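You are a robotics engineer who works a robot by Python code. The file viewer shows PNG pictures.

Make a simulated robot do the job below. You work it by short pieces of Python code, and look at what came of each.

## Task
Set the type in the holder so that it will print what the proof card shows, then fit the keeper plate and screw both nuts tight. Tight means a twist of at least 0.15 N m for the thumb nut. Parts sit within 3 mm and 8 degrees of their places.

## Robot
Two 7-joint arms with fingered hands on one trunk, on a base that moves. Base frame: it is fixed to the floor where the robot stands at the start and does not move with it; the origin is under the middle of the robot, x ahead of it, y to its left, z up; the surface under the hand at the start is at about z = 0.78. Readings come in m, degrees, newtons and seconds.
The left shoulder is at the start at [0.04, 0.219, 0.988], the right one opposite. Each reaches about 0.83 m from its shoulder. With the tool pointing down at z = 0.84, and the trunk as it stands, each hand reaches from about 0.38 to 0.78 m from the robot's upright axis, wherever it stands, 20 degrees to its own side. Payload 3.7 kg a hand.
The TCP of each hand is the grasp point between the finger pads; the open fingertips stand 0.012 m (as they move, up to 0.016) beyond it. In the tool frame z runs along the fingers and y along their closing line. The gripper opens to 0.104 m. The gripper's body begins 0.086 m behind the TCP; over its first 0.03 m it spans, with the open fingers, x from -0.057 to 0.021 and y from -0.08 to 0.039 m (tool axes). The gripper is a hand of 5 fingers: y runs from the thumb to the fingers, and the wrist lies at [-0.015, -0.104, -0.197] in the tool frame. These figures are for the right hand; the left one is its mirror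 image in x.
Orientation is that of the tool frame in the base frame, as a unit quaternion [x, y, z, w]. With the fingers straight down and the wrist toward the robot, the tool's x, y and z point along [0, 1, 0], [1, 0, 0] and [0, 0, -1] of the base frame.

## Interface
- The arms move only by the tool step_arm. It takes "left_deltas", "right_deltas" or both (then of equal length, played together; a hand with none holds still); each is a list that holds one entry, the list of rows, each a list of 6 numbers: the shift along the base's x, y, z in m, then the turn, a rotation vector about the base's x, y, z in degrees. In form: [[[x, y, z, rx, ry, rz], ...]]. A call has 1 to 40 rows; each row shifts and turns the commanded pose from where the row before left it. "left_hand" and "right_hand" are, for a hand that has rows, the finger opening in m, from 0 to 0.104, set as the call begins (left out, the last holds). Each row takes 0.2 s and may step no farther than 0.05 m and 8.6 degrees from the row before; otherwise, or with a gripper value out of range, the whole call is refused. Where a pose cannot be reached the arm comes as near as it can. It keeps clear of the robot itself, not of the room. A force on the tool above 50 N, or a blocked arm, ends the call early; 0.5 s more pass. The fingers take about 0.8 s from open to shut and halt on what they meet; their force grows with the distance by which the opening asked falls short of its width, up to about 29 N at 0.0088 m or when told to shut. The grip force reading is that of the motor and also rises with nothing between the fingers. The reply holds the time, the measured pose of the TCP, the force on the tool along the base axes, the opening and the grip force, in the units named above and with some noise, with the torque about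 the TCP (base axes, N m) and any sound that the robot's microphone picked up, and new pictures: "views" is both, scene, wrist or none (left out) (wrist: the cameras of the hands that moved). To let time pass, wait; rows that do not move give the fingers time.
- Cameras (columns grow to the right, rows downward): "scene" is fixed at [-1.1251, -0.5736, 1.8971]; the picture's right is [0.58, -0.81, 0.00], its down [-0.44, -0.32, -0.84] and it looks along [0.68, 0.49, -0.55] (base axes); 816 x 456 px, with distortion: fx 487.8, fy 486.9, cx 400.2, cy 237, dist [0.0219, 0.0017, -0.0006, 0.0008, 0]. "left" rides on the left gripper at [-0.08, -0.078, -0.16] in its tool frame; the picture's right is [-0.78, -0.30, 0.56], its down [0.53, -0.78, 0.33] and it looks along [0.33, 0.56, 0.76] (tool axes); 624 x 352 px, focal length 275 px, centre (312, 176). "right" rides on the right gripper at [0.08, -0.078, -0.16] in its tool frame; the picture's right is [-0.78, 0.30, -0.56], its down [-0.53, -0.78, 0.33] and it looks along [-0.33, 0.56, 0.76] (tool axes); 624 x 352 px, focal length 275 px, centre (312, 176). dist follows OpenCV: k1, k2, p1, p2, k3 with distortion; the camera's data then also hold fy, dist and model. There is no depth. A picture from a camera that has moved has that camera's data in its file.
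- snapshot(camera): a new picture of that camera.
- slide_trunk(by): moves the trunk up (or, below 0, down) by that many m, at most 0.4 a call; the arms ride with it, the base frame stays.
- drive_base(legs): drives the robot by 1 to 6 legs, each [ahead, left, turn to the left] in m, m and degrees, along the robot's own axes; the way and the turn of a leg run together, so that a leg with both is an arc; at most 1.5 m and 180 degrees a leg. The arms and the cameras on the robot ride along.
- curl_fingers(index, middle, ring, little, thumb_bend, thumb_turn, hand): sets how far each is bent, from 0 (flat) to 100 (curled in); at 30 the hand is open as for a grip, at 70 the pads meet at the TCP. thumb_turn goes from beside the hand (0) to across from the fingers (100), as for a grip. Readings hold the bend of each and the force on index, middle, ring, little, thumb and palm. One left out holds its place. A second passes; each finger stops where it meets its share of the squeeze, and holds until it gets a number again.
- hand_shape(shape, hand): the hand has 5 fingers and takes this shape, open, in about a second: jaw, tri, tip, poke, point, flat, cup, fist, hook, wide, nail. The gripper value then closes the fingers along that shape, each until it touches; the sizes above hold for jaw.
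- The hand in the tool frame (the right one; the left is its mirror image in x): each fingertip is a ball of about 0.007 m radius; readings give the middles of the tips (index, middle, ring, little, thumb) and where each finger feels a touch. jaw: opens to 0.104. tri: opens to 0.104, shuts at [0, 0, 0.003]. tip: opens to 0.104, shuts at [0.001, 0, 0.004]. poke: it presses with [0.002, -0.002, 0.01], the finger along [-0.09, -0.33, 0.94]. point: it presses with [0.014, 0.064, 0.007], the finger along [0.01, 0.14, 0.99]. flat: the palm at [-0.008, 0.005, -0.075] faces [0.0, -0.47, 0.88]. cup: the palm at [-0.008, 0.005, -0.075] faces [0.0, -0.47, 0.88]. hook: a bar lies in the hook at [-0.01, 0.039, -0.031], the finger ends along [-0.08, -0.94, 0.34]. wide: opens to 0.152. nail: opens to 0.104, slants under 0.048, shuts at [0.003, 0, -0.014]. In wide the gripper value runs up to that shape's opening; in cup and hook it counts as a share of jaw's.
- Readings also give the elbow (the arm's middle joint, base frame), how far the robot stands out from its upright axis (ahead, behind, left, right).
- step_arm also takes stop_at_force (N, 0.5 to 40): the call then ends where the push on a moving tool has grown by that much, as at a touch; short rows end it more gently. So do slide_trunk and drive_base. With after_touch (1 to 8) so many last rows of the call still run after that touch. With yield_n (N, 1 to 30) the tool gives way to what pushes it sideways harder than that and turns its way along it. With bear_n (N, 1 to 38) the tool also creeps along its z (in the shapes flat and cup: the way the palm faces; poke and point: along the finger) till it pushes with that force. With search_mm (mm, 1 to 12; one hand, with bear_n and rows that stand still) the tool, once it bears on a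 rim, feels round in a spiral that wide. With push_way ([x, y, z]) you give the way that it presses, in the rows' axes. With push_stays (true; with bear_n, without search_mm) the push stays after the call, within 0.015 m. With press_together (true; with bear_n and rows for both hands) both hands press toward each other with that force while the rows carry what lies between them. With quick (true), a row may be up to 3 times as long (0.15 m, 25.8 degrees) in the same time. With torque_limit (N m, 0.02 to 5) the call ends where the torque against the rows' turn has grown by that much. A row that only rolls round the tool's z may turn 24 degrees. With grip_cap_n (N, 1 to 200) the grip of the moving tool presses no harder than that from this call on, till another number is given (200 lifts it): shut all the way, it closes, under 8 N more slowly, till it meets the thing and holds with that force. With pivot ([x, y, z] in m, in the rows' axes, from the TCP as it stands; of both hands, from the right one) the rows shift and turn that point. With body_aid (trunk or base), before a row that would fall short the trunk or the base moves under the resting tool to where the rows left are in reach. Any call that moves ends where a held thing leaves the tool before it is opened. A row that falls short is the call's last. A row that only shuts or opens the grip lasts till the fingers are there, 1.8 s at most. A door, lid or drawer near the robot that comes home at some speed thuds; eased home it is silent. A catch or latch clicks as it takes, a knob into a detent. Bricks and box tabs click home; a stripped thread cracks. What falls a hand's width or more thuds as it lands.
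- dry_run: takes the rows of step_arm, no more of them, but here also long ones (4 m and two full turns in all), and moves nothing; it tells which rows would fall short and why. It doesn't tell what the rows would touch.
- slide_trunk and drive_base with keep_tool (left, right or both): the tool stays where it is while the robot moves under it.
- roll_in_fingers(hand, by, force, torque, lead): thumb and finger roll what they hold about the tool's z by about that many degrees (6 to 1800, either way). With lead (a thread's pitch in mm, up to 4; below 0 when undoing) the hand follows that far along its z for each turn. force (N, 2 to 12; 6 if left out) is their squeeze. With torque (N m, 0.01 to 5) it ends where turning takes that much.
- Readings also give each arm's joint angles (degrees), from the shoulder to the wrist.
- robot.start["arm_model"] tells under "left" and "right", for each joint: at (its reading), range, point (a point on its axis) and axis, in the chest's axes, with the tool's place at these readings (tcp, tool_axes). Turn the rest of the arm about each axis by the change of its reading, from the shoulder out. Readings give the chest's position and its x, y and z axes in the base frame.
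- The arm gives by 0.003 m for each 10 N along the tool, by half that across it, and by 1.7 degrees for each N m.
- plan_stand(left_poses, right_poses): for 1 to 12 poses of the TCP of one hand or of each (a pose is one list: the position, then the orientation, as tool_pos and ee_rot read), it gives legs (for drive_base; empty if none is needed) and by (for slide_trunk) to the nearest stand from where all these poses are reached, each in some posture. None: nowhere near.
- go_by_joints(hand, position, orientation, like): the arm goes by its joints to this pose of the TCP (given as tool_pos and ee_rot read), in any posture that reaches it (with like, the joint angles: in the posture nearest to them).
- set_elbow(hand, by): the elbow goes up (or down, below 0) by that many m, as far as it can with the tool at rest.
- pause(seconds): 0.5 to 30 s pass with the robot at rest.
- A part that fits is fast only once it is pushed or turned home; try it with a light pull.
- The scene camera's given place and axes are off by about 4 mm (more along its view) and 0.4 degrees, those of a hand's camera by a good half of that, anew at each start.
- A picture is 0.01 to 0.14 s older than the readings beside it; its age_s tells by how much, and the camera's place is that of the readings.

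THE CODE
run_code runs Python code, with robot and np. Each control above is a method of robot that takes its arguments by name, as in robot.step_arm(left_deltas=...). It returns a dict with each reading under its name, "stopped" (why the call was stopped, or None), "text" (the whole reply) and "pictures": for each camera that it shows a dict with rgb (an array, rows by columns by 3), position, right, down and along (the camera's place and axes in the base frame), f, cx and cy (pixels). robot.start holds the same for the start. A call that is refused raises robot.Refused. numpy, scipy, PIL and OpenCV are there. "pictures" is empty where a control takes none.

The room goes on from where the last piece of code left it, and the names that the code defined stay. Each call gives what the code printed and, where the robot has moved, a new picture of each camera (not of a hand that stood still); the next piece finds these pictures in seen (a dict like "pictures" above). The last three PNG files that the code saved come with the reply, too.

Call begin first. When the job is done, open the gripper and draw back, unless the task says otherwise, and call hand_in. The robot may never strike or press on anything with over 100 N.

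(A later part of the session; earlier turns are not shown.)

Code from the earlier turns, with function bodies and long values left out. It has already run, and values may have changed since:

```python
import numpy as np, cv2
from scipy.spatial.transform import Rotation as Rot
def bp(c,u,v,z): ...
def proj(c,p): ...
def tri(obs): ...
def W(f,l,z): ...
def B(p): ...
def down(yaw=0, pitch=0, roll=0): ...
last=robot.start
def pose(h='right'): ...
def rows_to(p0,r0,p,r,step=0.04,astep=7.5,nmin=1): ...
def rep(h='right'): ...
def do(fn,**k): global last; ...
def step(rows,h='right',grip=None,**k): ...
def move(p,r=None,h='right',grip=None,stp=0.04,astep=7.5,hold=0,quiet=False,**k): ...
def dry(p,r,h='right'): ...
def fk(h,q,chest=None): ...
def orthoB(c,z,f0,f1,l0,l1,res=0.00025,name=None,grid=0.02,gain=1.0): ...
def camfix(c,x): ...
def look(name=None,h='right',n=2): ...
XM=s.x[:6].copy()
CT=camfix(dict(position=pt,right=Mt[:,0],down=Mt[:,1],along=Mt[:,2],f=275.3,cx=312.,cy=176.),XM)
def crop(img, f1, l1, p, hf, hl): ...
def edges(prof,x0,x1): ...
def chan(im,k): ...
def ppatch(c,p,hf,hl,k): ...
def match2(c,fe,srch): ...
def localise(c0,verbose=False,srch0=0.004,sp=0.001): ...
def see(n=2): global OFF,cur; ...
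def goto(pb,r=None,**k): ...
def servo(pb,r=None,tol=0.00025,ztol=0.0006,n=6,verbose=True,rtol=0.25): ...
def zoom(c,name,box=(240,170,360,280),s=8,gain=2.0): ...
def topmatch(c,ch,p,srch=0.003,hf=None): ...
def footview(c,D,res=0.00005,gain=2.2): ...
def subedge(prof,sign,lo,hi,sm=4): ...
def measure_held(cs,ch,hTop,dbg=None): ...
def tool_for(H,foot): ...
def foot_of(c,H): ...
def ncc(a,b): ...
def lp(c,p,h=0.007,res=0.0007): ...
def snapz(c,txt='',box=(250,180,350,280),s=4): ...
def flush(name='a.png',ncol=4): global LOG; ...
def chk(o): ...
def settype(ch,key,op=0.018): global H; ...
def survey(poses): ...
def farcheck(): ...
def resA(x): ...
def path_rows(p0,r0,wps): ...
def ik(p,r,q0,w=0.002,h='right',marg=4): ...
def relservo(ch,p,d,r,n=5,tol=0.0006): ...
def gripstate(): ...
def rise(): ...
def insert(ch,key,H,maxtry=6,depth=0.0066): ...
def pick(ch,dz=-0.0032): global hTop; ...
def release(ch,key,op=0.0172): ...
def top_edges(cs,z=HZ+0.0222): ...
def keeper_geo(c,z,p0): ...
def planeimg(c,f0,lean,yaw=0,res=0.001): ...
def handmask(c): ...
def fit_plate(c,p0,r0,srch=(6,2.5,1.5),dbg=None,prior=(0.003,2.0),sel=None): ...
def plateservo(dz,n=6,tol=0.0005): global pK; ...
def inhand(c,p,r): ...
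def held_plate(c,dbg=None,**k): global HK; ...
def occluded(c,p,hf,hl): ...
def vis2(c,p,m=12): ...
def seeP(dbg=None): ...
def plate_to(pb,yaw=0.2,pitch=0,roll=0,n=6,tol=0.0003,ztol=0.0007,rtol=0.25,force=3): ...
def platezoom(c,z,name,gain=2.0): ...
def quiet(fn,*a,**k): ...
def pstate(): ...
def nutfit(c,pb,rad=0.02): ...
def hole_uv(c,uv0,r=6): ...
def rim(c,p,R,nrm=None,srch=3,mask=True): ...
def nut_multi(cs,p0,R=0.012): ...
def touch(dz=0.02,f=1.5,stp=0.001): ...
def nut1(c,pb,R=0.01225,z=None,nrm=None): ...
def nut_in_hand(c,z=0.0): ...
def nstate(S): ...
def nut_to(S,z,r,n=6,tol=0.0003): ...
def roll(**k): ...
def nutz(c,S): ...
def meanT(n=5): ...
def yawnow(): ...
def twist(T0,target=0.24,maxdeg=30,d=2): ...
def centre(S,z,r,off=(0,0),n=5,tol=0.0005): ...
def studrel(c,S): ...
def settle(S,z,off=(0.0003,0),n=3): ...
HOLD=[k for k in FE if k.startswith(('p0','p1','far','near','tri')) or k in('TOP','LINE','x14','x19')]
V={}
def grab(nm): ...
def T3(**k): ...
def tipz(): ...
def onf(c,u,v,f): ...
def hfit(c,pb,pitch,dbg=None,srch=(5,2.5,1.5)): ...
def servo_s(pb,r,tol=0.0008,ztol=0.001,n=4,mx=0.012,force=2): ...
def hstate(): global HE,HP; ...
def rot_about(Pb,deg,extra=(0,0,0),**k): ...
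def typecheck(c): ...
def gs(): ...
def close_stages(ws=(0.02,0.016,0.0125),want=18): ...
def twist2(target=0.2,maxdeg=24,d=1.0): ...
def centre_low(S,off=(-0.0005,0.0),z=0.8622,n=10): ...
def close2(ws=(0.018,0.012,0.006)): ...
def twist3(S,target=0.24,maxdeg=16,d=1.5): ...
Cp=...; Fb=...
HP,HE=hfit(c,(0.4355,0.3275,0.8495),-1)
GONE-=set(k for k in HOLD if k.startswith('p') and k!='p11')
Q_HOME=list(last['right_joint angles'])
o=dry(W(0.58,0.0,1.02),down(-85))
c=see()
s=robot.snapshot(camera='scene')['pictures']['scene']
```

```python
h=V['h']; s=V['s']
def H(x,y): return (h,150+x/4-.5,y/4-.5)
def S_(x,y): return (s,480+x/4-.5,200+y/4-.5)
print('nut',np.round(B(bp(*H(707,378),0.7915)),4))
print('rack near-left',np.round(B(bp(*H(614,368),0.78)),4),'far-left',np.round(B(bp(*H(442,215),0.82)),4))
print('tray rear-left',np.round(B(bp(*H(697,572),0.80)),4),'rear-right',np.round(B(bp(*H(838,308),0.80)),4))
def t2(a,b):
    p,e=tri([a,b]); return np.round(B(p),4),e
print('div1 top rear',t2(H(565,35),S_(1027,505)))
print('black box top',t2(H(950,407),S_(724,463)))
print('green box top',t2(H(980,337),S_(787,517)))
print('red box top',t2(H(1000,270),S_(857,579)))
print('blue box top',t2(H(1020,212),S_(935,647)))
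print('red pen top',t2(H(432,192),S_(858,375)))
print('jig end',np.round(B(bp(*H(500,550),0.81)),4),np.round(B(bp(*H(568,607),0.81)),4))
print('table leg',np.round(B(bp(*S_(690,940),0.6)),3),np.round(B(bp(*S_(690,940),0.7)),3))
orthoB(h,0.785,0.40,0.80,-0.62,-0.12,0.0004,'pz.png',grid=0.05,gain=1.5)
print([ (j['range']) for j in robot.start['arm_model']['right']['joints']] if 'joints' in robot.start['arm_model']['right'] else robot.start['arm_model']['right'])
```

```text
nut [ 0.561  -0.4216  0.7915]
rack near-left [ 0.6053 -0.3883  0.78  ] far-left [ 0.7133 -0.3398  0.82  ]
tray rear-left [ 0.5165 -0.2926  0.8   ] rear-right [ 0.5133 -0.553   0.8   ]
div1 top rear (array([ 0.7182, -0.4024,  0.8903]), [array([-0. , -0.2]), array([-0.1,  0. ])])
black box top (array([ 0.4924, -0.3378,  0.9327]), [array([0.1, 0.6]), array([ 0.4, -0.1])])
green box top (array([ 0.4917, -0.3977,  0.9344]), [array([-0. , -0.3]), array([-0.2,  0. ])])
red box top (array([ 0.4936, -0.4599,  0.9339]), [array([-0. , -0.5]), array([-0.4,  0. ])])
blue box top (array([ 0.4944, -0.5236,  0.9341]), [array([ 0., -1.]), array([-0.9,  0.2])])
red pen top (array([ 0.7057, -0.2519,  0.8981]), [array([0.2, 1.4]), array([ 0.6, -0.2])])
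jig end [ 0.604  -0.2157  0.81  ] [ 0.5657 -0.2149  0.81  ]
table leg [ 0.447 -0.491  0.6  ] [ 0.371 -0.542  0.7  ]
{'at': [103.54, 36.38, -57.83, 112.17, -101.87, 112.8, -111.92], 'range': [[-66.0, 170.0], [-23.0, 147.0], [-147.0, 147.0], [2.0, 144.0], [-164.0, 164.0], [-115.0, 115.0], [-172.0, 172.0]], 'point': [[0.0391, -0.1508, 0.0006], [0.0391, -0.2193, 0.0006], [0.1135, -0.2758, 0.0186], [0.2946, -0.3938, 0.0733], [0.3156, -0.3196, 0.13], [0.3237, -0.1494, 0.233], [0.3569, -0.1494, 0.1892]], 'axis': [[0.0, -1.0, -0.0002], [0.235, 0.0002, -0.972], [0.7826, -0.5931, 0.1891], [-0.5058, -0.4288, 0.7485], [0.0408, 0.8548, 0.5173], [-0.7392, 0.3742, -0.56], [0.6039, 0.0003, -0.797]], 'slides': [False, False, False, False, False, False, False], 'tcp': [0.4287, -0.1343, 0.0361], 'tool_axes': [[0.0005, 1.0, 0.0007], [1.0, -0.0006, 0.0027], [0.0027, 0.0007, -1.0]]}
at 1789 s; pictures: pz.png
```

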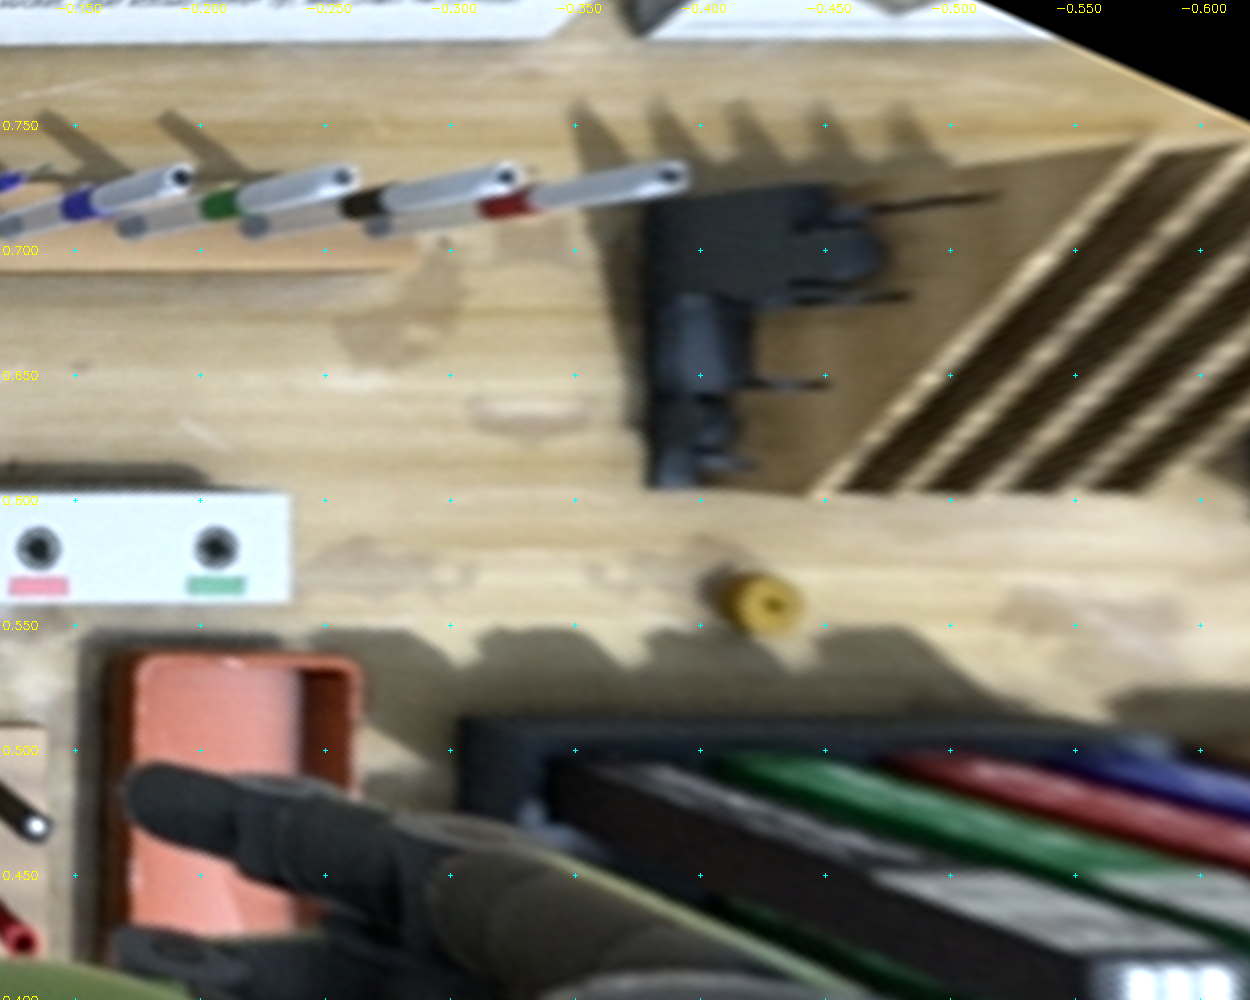

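```python
def lean(yaw,deg):  # tool top leans toward its +x by deg
    return down(yaw)*Rot.from_euler('y',-deg,degrees=True)
RN=lean(-90,15); print('tool z in bench',np.round(B(RN.apply([0,0,1])),3),'wrist',np.round(B(W(0.561,-0.4216,0.792)+RN.apply([-0.015,-0.104,-0.197])),3))
bx,by,bh=last['robot x, y, heading']; print(bx,by,bh,B([bx,by,0]))
def relocate(p,r,nb,nh,dz=0):
    Tn=Rot.from_euler('z',nh,degrees=True); Tc=Rot.from_euler('z',bh,degrees=True); o=W(nb[0],nb[1],0)
    return Tc.apply(Tn.inv().apply(p-o))+[bx,by,-dz], Tc*Tn.inv()*r, (lambda x: B(Tn.apply(Tc.inv().apply(np.array(x)-[bx,by,-dz]))+o))
q0=np.array([125.9,10,-125,90,-60,105,-10.])
for nb in [(0.09,-0.10),(0.09,-0.20),(0.09,-0.30),(0.05,-0.40)]:
  for nh in (0,-20,-38,-55):
    out=[]
    for z in (0.792,1.0):
        p,r,back=relocate(W(0.561,-0.4216,z),RN,nb,nh); q,e=ik(p,r,q0); pts=fk('right',q)[2]
        out.append((np.round(q).astype(int).tolist(),round(e,1),np.round(back(pts[3]),2).tolist()))
    print(nb,nh,out)
```

```text
tool z in bench [-0.259 -0.    -0.966] wrist [ 0.597 -0.318  0.986]
0.0876 -0.0361 0.4 [0.09116561 0.02580314 0.        ]
(0.09, -0.1) 0 [([42, 109, -55, 118, -96, 111, -45], np.float64(0.0), [0.4, -0.52, 1.06]), ([166, 47, -143, 140, -53, 111, 9], np.float64(242.4), [0.45, -0.38, 1.21])]
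(0.09, -0.1) -20 [([130, 62, -143, 105, -90, 107, -44], np.float64(0.0), [0.41, -0.52, 1.08]), ([157, 56, -143, 97, -82, 111, -63], np.float64(73.9), [0.36, -0.52, 1.16])]
(0.09, -0.1) -38 [([120, 30, -139, 87, -79, 96, -52], np.float64(0.0), [0.38, -0.47, 1.12]), ([141, 23, -143, 74, -68, 111, -73], np.float64(0.0), [0.33, -0.43, 1.21])]
(0.09, -0.1) -55 [([111, 5, -133, 65, -78, 96, -64], np.float64(0.0), [0.35, -0.42, 1.09]), ([129, 0, -135, 49, -68, 111, -86], np.float64(0.0), [0.31, -0.38, 1.18])]
(0.09, -0.2) 0 [([130, 77, -143, 114, -87, 111, -24], np.float64(58.8), [0.5, -0.55, 1.03]), ([165, 56, -143, 125, -61, 111, -9], np.float64(163.5), [0.46, -0.51, 1.17])]
(0.09, -0.2) -20 [([126, 43, -142, 103, -75, 100, -34], np.float64(0.0), [0.45, -0.53, 1.12]), ([154, 40, -143, 98, -65, 111, -48], np.float64(36.7), [0.37, -0.54, 1.21])]
(0.09, -0.2) -38 [([116, 18, -132, 84, -73, 100, -44], np.float64(0.0), [0.41, -0.51, 1.11]), ([140, 9, -143, 70, -55, 111, -67], np.float64(0.1), [0.34, -0.46, 1.22])]
(0.09, -0.2) -55 [([110, -6, -128, 61, -73, 101, -57], np.float64(0.0), [0.36, -0.46, 1.08]), ([132, -14, -143, 45, -51, 111, -82], np.float64(2.2), [0.31, -0.41, 1.18])]
(0.09, -0.3) 0 [([132, 61, -143, 114, -73, 108, -16], np.float64(0.0), [0.53, -0.58, 1.09]), ([162, 51, -143, 114, -57, 111, -18], np.float64(87.2), [0.47, -0.59, 1.18])]
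(0.09, -0.3) -20 [([119, 29, -134, 95, -66, 101, -27], np.float64(0.0), [0.48, -0.55, 1.12]), ([148, 21, -143, 88, -50, 111, -46], np.float64(16.5), [0.39, -0.54, 1.24])]
(0.09, -0.3) -38 [([112, 4, -127, 74, -67, 104, -39], np.float64(0.0), [0.43, -0.53, 1.1]), ([140, -5, -143, 63, -44, 111, -63], np.float64(7.3), [0.35, -0.48, 1.22])]
(0.09, -0.3) -55 [([104, -19, -121, 48, -74, 109, -54], np.float64(0.0), [0.37, -0.49, 1.05]), ([134, -19, -132, 47, -50, 111, -71], np.float64(23.5), [0.31, -0.48, 1.19])]
(0.05, -0.4) 0 [([122, 40, -139, 94, -63, 103, -20], np.float64(0.0), [0.51, -0.57, 1.11]), ([151, 37, -143, 93, -53, 111, -28], np.float64(46.0), [0.44, -0.61, 1.21])]
(0.05, -0.4) -20 [([110, 12, -129, 70, -63, 107, -33], np.float64(0.0), [0.45, -0.55, 1.09]), ([139, 6, -143, 67, -45, 111, -50], np.float64(24.8), [0.37, -0.55, 1.22])]
(0.05, -0.4) -38 [([103, -19, -132, 36, -62, 111, -53], np.float64(0.0), [0.38, -0.51, 1.04]), ([133, -17, -143, 44, -41, 111, -64], np.float64(33.8), [0.32, -0.51, 1.18])]
(0.05, -0.4) -55 [([94, -19, -94, 49, -100, 111, -48], np.float64(53.4), [0.34, -0.59, 1.01]), ([125, -19, -105, 44, -71, 111, -59], np.float64(71.9), [0.29, -0.58, 1.15])]
at 1789 s; pictures: none, as the robot has not moved
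```

```python
BASE0=list(last['robot x, y, heading']); CH0=last['chest position'][2]
do(robot.slide_trunk,by=0.06); rep()
d=Rot.from_euler('z',-BASE0[2],degrees=True).apply(W(0,-0.126,0))
do(robot.drive_base,legs=[[float(d[0]),float(d[1]),0.0]],stop_at_force=8); print(last['stopped'],last['robot x, y, heading']); rep()
assert not last['stopped']
do(robot.drive_base,legs=[[0.0,0.0,-38.4]]); print(last['stopped'],last['robot x, y, heading'],B(last['robot x, y, heading'][:2]+[0])); rep(); rep('left'); print(last['right_joint angles'],last.get('heard'))
```

```text
t=1790.1 right B [0.5769 0.0016 1.0798] F [-0.6  0.1  0.2] w 0.039 g 0.0 elbowB [ 0.444 -0.169  1.304] stop: None
None [0.0076, -0.1377, -0.0]
t=1793.0 right B [ 0.5765 -0.1253  1.0794] F [ 0.7  0.4 -0.1] w 0.039 g 0.1 elbowB [ 0.444 -0.292  1.304] stop: None
None [0.0079, -0.1357, -38.1] [ 0.09012629 -0.10175535  0.        ]
t=1795.4 right B [ 0.4554 -0.4191  1.0804] F [-0.  -0.6  0.2] w 0.039 g 0.1 elbowB [ 0.244 -0.473  1.302] stop: None
t=1795.4 left B [0.391  0.1519 1.1775] F [-0.2 -0.5 -0.5] w 0.1036 g 0.0 elbowB [0.128 0.372 1.239] stop: None
[158.8, 30.4, -146.7, 97.1, -52.8, 115.3, -26.7] None
at 1795 s; pictures: scene, right, left
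```

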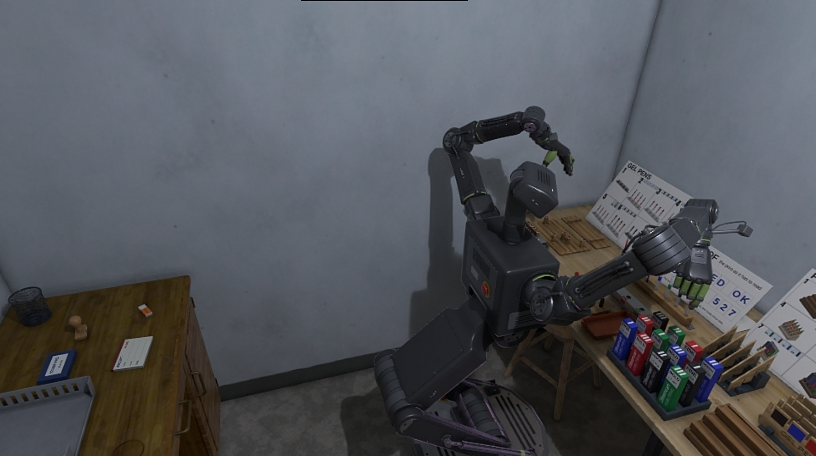

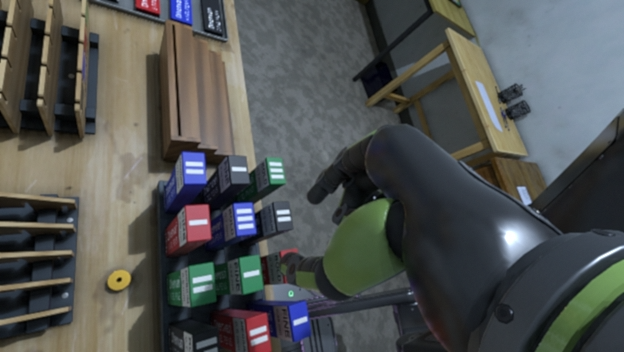

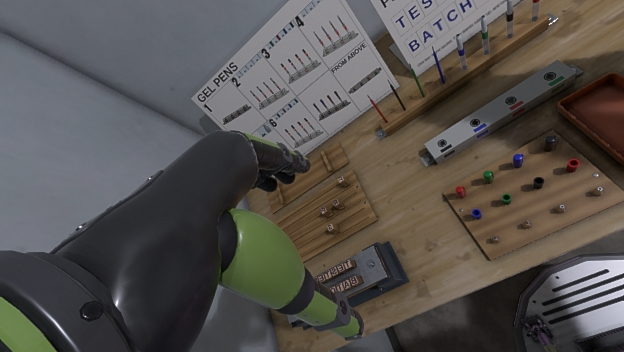

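```python
def see0():
    c=camfix(look(),XM)
    M=np.array([c['right'],c['down'],c['along']]).T;Mc=np.array([CT['right'],CT['down'],CT['along']]).T
    Rt=Rot.from_matrix(M@Mc.T); c['vr']=Rt; c['vp']=c['position']-Rt.apply(CT['position']); c['n']=0; return c
c=see0(); V['i']=c; print(np.round(B(c['vp'])-B(c['tp']),4),B(c['position']))
uv=hole_uv(c,(119,280),r=3); N2=B(bp(c,*uv,0.7915)); print(N2)
orthoB(c,0.934,0.42,0.62,-0.56,-0.32,0.0003,'z1.png',grid=0.02,gain=1.3)
orthoB(c,0.825,0.48,0.68,-0.56,-0.32,0.0003,'z2.png',grid=0.02,gain=1.3)
axN=B(RN.apply([0,0,1]))
p0,r0=pose(); pa=W(*(N2-axN*0.19)); pb=W(*N2)
rows=rows_to(p0,r0,pa,RN)+rows_to(pa,RN,pb,RN); print(robot.dry_run(right_deltas=[[list(map(float,x)) for x in rows]])['text'])
```

```text
[-0.0011 -0.0011 -0.0001] [ 0.56791873 -0.39699399  1.24013433]
[ 0.55921672 -0.41772849  0.7915    ]
every row is in reach
right fingertips at the last pose, as now bent (base frame): [[0.163, -0.694, 0.789], [0.186, -0.672, 0.84], [0.177, -0.662, 0.852], [0.171, -0.655, 0.862], [0.197, -0.651, 0.79]]
at 1796 s; pictures: scene, z1.png, z2.png
```

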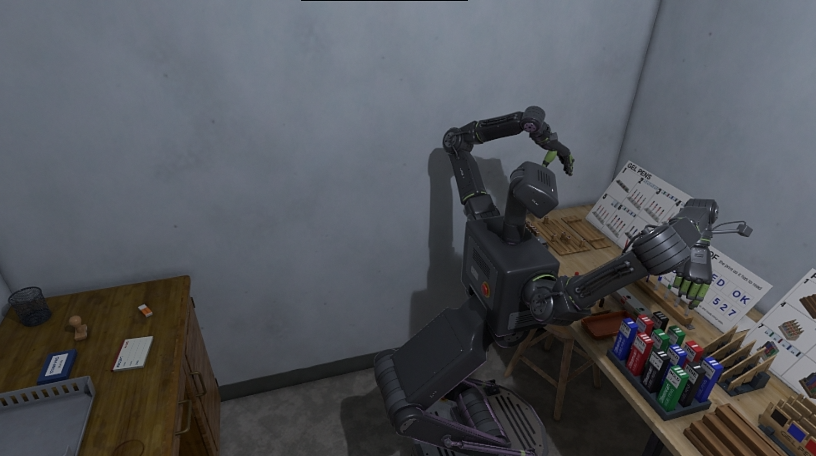

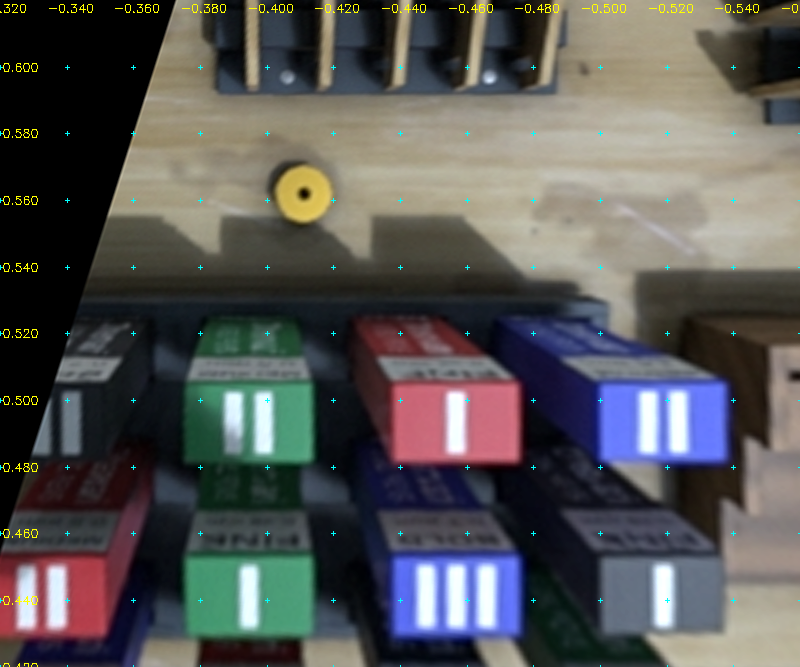

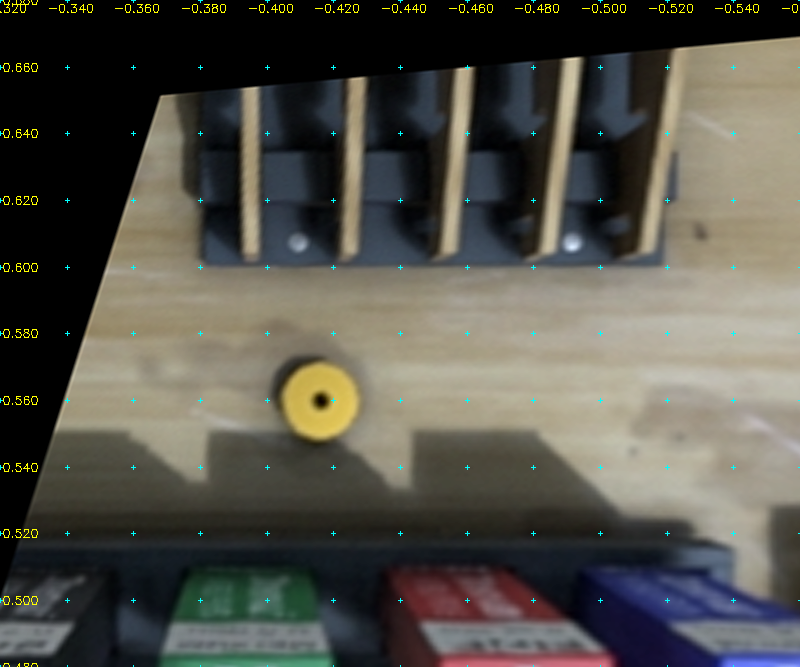

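```python
def mv(pb,r,**k): return move(W(*pb),r,quiet=True,**k)
mv(N2-axN*0.21,RN,grip=0.036); rep(); print(last['right_joint angles'])
mv(N2-axN*0.10,RN,stop_at_force=3,stp=0.02); rep(); print(last['right_joint angles'])
c=see0(); V['j']=c; uv0=proj(c,W(*N2)); uv=hole_uv(c,uv0,r=5); print(uv0,uv,B(bp(c,*uv,0.7915)))
x,n,er=nut1(c,B(bp(c,*uv,0.7915))); print(B(x),n,er)
s=robot.snapshot(camera='scene')['pictures']['scene']; zoom(s,'z2.png',(600,200,780,400),5,1.8)
```

```text
t=1798.0 right B [ 0.6142 -0.4176  0.9945] F [-0.2  0.7 -0.5] w 0.0344 g 0.1 elbowB [ 0.382 -0.416  1.226] stop: None
[128.3, 19.7, -140.6, 64.1, -71.6, 106.9, -73.6]
t=1803.0 right B [ 0.5852 -0.4167  0.8878] F [ 0.5 -0.5  0.2] w 0.0344 g 0.1 elbowB [ 0.382 -0.459  1.181] stop: None
[120.2, 28.6, -134.9, 81.0, -79.4, 101.1, -57.9]
[250.14119569 245.28106281] [251.51888807 244.81133362] [ 0.5579721  -0.41885165  0.7915    ]
[ 0.55807915 -0.41874196  0.7915    ] 45 0.1415167582325123
at 1804 s; pictures: scene, right, z2.png
```

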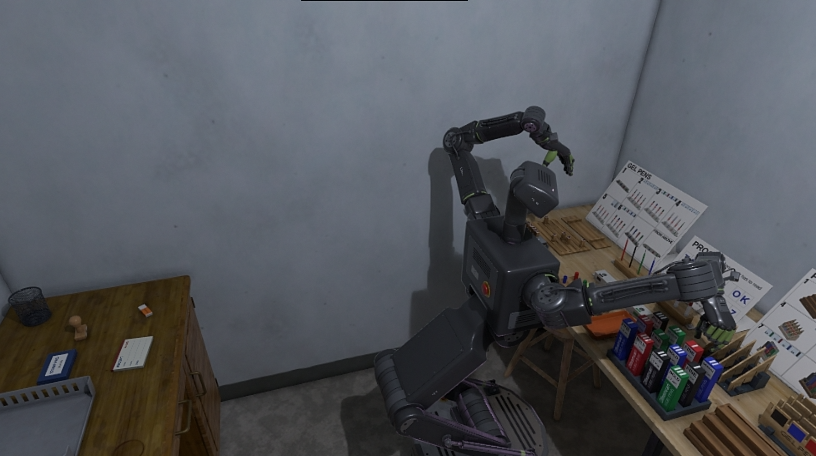

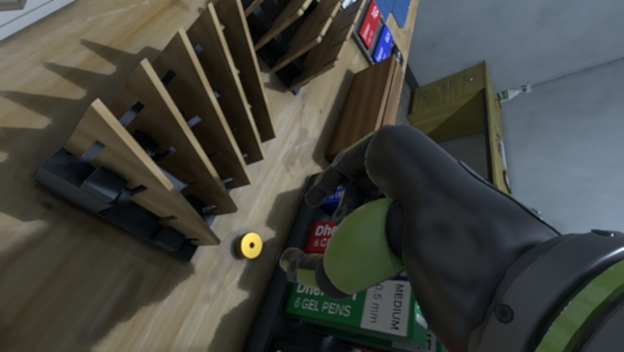

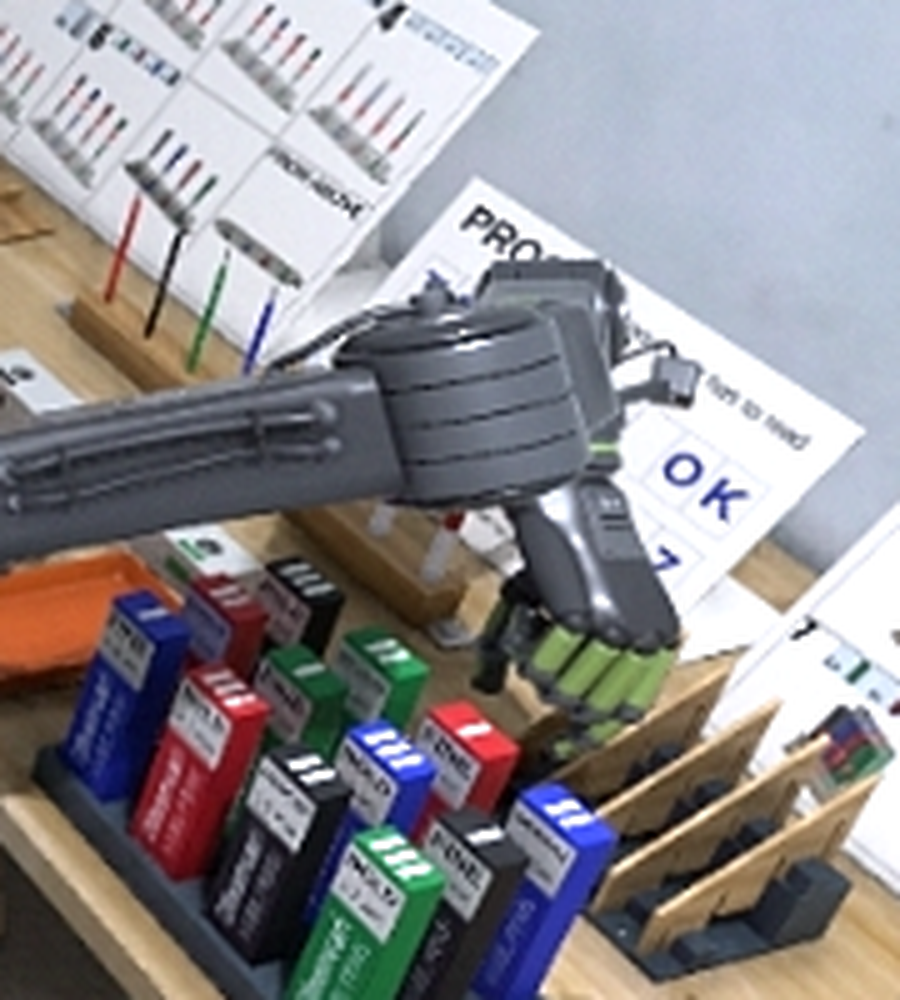

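```python
N2=B(x)
mv(N2-axN*0.045,RN,stop_at_force=2.5,stp=0.015); rep(); assert not last['stopped']
def n2state():
    global N2
    c=see0(); uv=hole_uv(c,proj(c,W(*N2)),r=5); a=B(bp(c,*uv,0.7915)); x,n,er=nut1(c,a); N2=(B(x)+a)/2
    mid=B(c['vp']+c['vr'].apply([0,0,0.0035])); print(' nut',np.round(a,4),np.round(B(x),4),'mid',np.round(mid,4),'F',np.round(B(last['right_mean force']),1)); return c,mid
for z in (0.81,0.80,0.80):
    c,mid=n2state(); e=np.r_[N2[:2],z]-mid
    step([W(*(e/2)).tolist()+[0,0,0]]*2,stop_at_force=2); assert not last['stopped']
c,mid=n2state(); zoom(c,'z1.png',(256,180,356,270),9,1.5); rep(); print(last['right_joint angles'])
```

```text
t=1806.5 right B [ 0.5687 -0.4207  0.8356] F [-0.6  0.1 -0.8] w 0.0344 g 0.1 elbowB [ 0.389 -0.473  1.148] stop: None
 nut [ 0.5603 -0.4175  0.7915] [ 0.5591 -0.4176  0.7915] mid [ 0.5675 -0.4217  0.8314] F [-0.1 -0.  -0.2]
 nut [ 0.5573 -0.42    0.7915] [ 0.5573 -0.4197  0.7915] mid [ 0.5596 -0.4174  0.8112] F [-0.2  0.2  0.1]
 nut [ 0.56   -0.4179  0.7915] [ 0.5618 -0.4166  0.7915] mid [ 0.5579 -0.4199  0.7976] F [ 0.1 -0.2  0.4]
 nut [ 0.5578 -0.4199  0.7915] [ 0.5587 -0.419   0.7915] mid [ 0.5596 -0.4183  0.8023] F [-0.3  0.1  0.1]
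t=1811.7 right B [ 0.5607 -0.4148  0.806 ] F [ 0.  -0.5  1.6] w 0.0344 g 0.1 elbowB [ 0.396 -0.475  1.138] stop: None
[111.3, 31.5, -133.2, 87.5, -85.5, 96.8, -48.7]
at 1812 s; pictures: scene, right, z1.png
```

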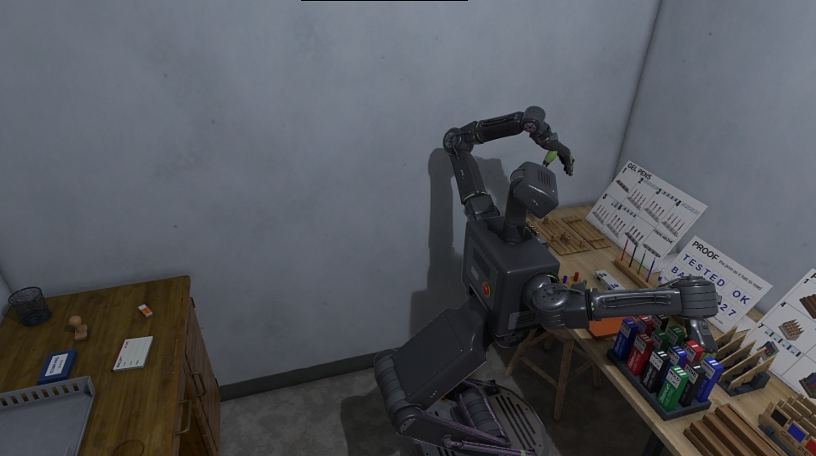

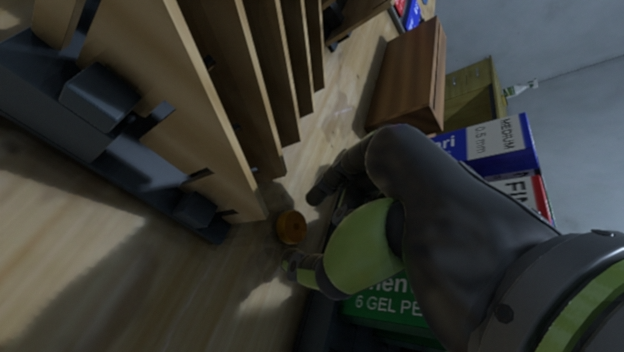

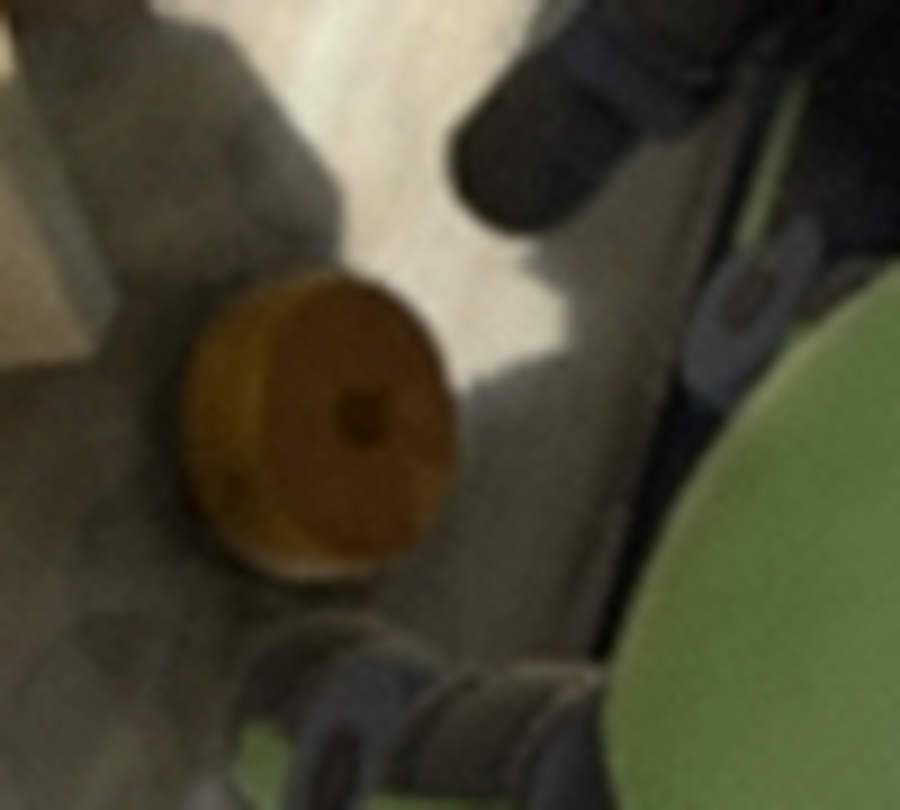

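```python
step([W(-0.001,-0.0005,-0.004).tolist()+[0,0,0]]*2,stop_at_force=1.8); print(last['stopped'])
touch(0.012,1.5,0.001)
def relnut(c,dz,uv0=(305,224)):
    uv=hole_uv(c,uv0,r=5); p=bp(c,*uv,c['vp'][2]+dz); return B(p-(c['vp']+c['vr'].apply([0,0,0.0035]))),uv
c=see0(); print(relnut(c,0.0005),B(c['vp']),last['right_touch'])
zoom(c,'z1.png',(256,180,356,270),9,2)
```

```text
None
touch True [ 0.5601 -0.4167  0.7935] F [ 0.1  0.2 -0.4] [0.0, 0.1, 0.0, 0.1, 0.1, 0.0] [[-0.016   0.0199  0.0043]
 [ 0.0162 -0.0203  0.003 ]]
(array([0.0021781 , 0.00068934, 0.00387962]), array([305.79896107, 224.71652149])) [ 0.55819626 -0.41887038  0.79141309] [[0.007, 0.0268, 0.004], [-0.0103, 0.0265, 0.004], [-0.0267, 0.0268, -0.0004], [-0.0418, 0.027, -0.0128], [0.0002, -0.0311, 0.0033]]
at 1815 s; pictures: scene, right, z1.png
```

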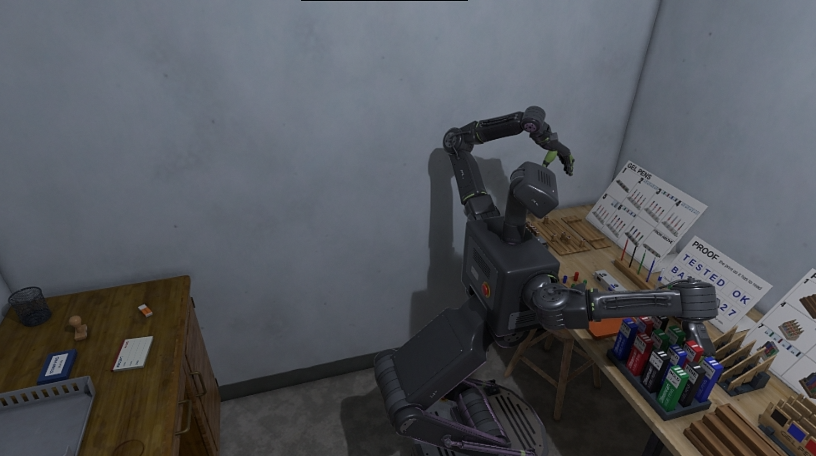

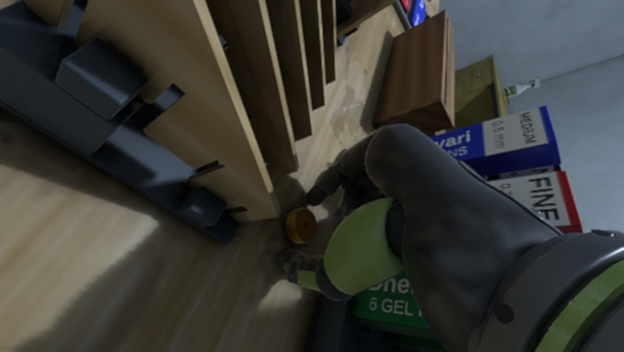

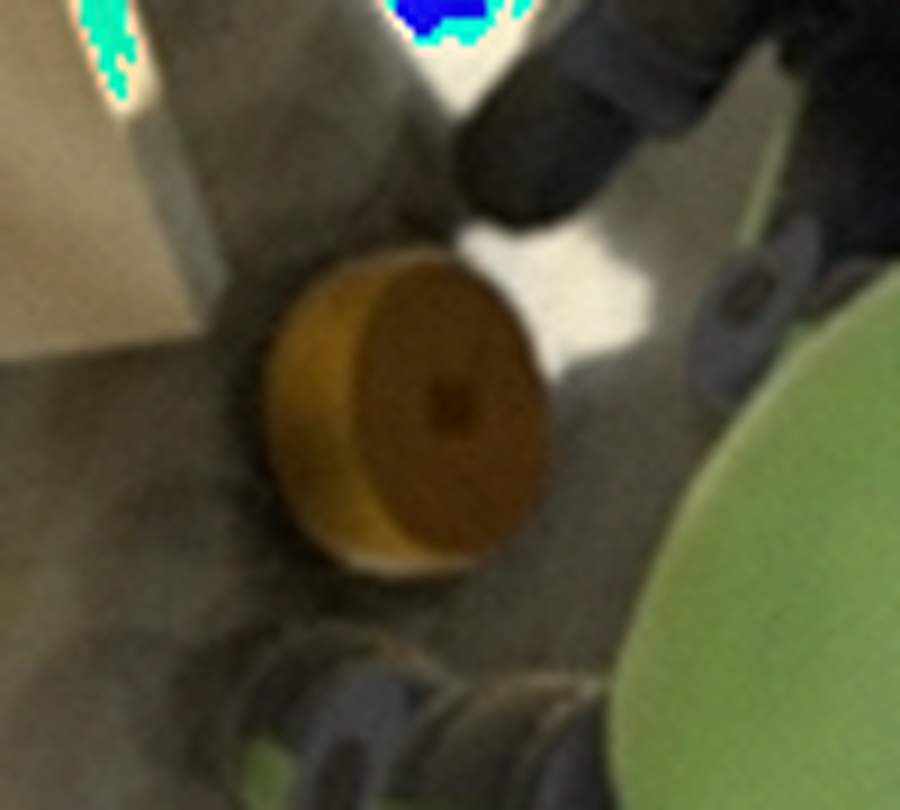

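```python
step([W(0.0014,0.0003,0).tolist()+[0,0,0]])
for i in range(5):
    step([[0]*6]*3); Fm=B(last['right_mean force']); ff=last['right_finger forces']; print(np.round(B(pose()[0]),4),np.round(Fm,1),ff)
    if Fm[2]>0.7 or max(ff)>0.6: break
    step([[0,0,-0.0007,0,0,0]],stop_at_force=2)
c=see0(); e,uv=relnut(c,0.0003); print(e,uv)
for i in range(3):
    if np.abs(e[:2]).max()<0.0009: break
    step([W(e[0],e[1],0.0002).tolist()+[0,0,0]],stop_at_force=2.5); c=see0(); e,uv=relnut(c,0.0003); print(e,uv,last['right_finger forces'])
zoom(c,'z1.png',(256,180,356,270),9,1.6)
```

```text
[ 0.5611 -0.4158  0.7933] [ 0.2 -0.  -0.2] [0.1, 0.1, 0.0, 0.0, 0.1, 0.0]
[ 0.5608 -0.4165  0.7926] [0.5 0.2 1.4] [0.1, 0.1, 0.1, 0.0, 1.4, 0.1]
[0.00066791 0.00030046 0.00367901] [307.07162833 225.36905148]
at 1819 s; pictures: scene, z1.png
```

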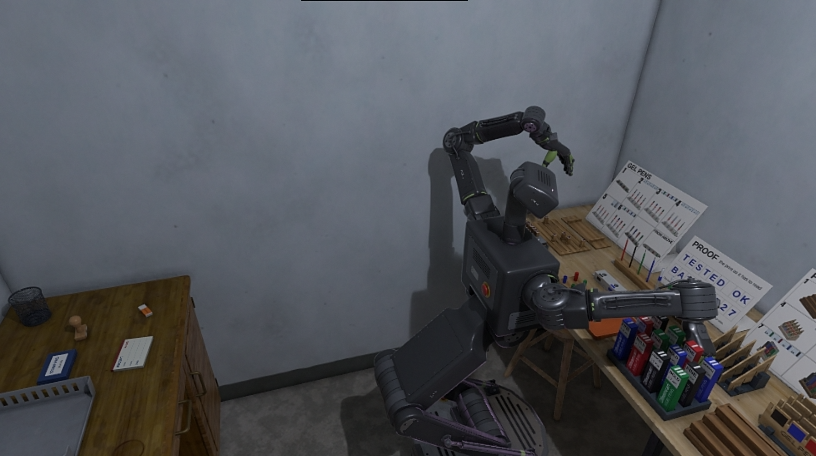

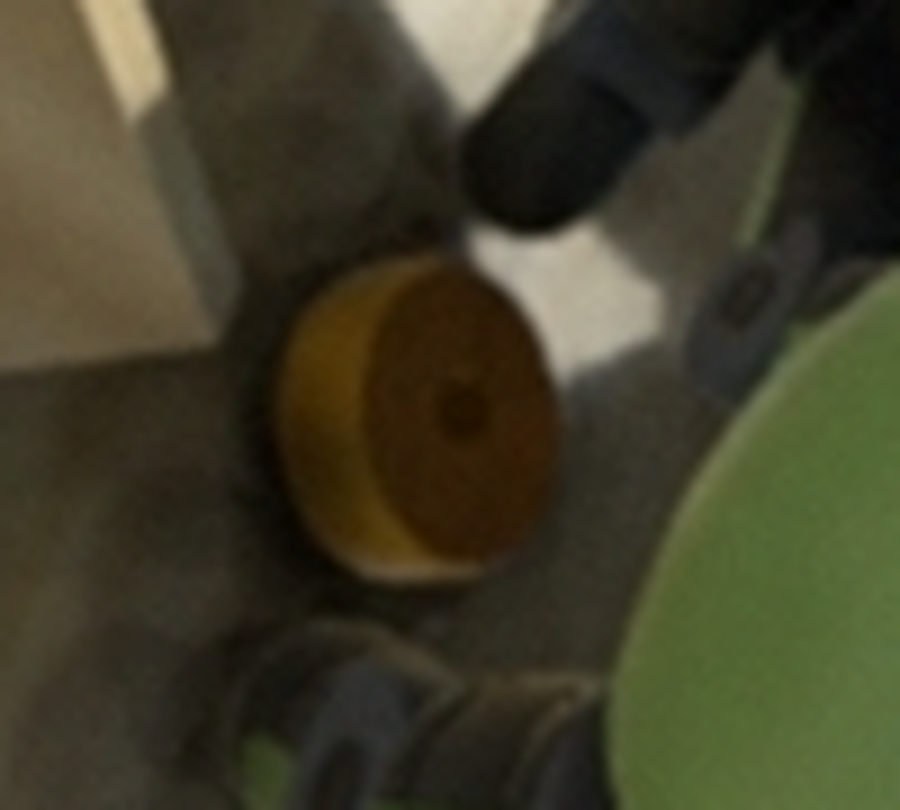

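```python
step([[0]*6]*5,grip=0.008,grip_cap_n=7); step([[0]*6]*3); rep(); print(last['right_finger forces'],last['right_touch'])
c=see0(); zoom(c,'z1.png',(266,185,346,265),9,1.8); R_PICK=c['vr']; print(relnut(c,0.0003))
step([W(*(-axN*0.003)).tolist()+[0,0,0]]*3+[W(*(-axN*0.007)).tolist()+[0,0,0]]*2+[[0]*6]*3); rep(); print(last['right_finger forces'],last['right_mean force'])
c=see0(); zoom(c,'z2.png',(266,185,346,265),9,1.8); print(relnut(c,0.0003))
```

```text
t=1821.3 right B [ 0.5607 -0.4166  0.7928] F [0.2 0.1 2.1] w 0.0194 g 4.0 elbowB [ 0.396 -0.471  1.13 ] stop: None
[4.5, 0.0, 0.0, 0.0, 4.8, 0.0] [[0.0002, 0.0148, 0.0058], None, None, None, [0.0007, -0.0132, 0.0051]]
(array([0.00113528, 0.00040768, 0.00367912]), array([306.61375274, 225.15728643]))
t=1823.6 right B [ 0.5664 -0.4163  0.8152] F [ 0.4 -0.1 -0.6] w 0.02 g 2.7 elbowB [ 0.394 -0.471  1.14 ] stop: None
[2.6, 0.1, 0.0, 0.0, 2.6, 0.1] [-0.04, 0.31, -0.38]
(array([0.00111852, 0.00043317, 0.00367916]), array([306.63720182, 225.19940074]))
at 1824 s; pictures: scene, right, z1.png, z2.png
```

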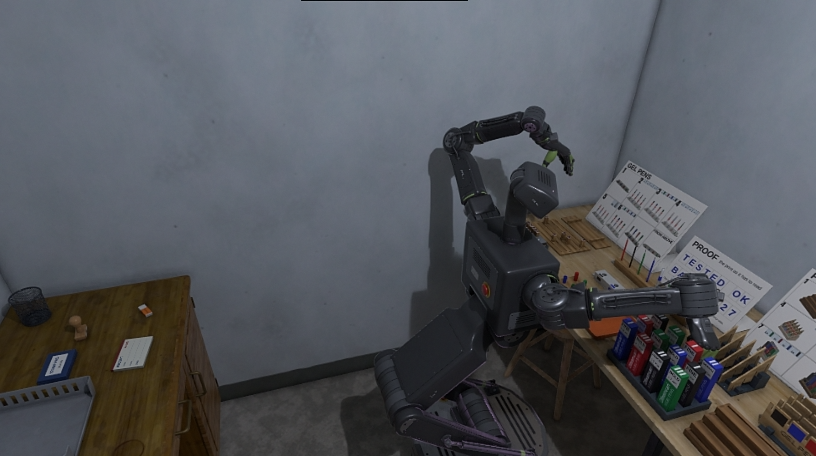

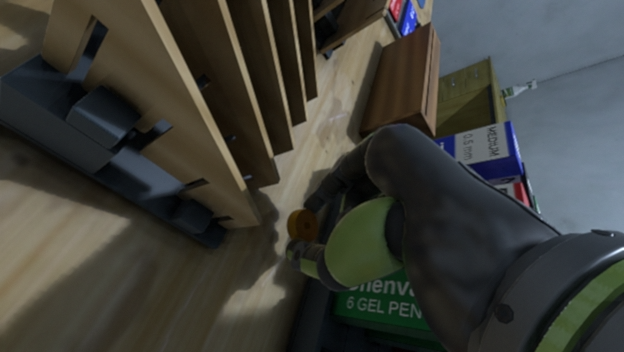

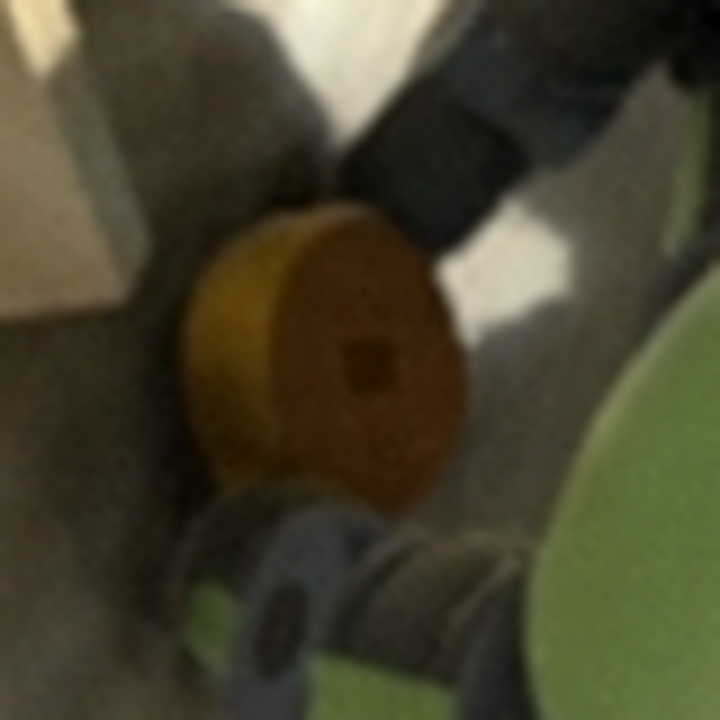

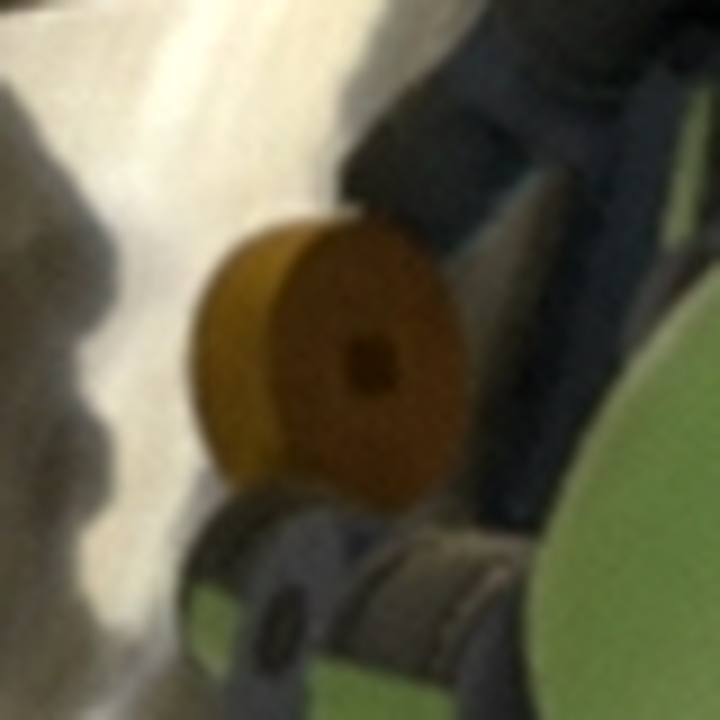

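```python
step([[0]*6]*4,grip=0.003,grip_cap_n=10); rep(); print(last['right_finger forces'],last['right_touch'])
c=see0(); print(relnut(c,0.0003)); zoom(c,'z1.png',(266,185,346,265),9,1.8)
assert last['right_finger forces'][0]>2
step([W(*(-axN*0.01)).tolist()+[0,0,0]]*8,stop_at_force=4); rep(); assert not last['stopped']
step([W(*(-axN*0.012)).tolist()+[0,0,0]]*11); rep(); print(last['right_finger forces'],last['right_joint angles'])
c=see0(); print(relnut(c,0.0003)); zoom(c,'z2.png',(266,185,346,265),9,1.8)
```

```text
t=1825.1 right B [ 0.5664 -0.4161  0.8153] F [-0.8  0.4 -0.2] w 0.0223 g 4.5 elbowB [ 0.394 -0.471  1.14 ] stop: None
[4.4, 0.0, 0.0, 0.0, 4.4, 0.0] [[0.0007, 0.0119, 0.0029], None, None, None, [0.0001, -0.0116, 0.0034]]
(array([0.00056311, 0.00033795, 0.00367916]), array([307.15618473, 225.48415385]))
t=1829.2 right B [ 0.5865 -0.4171  0.8916] F [-0.1  0.1 -0.7] w 0.0223 g 4.5 elbowB [ 0.386 -0.463  1.167] stop: None
t=1831.9 right B [ 0.6192 -0.4158  1.0197] F [ 0.1  0.4 -0.5] w 0.0223 g 4.4 elbowB [ 0.382 -0.423  1.21 ] stop: None
[4.3, 0.0, 0.0, 0.0, 4.3, 0.0] [124.6, 22.0, -127.9, 59.4, -81.7, 115.5, -76.2]
(array([0.00056456, 0.00033837, 0.00367896]), array([307.15174139, 225.48445149]))
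at 1832 s; pictures: scene, right, z1.png, z2.png
```

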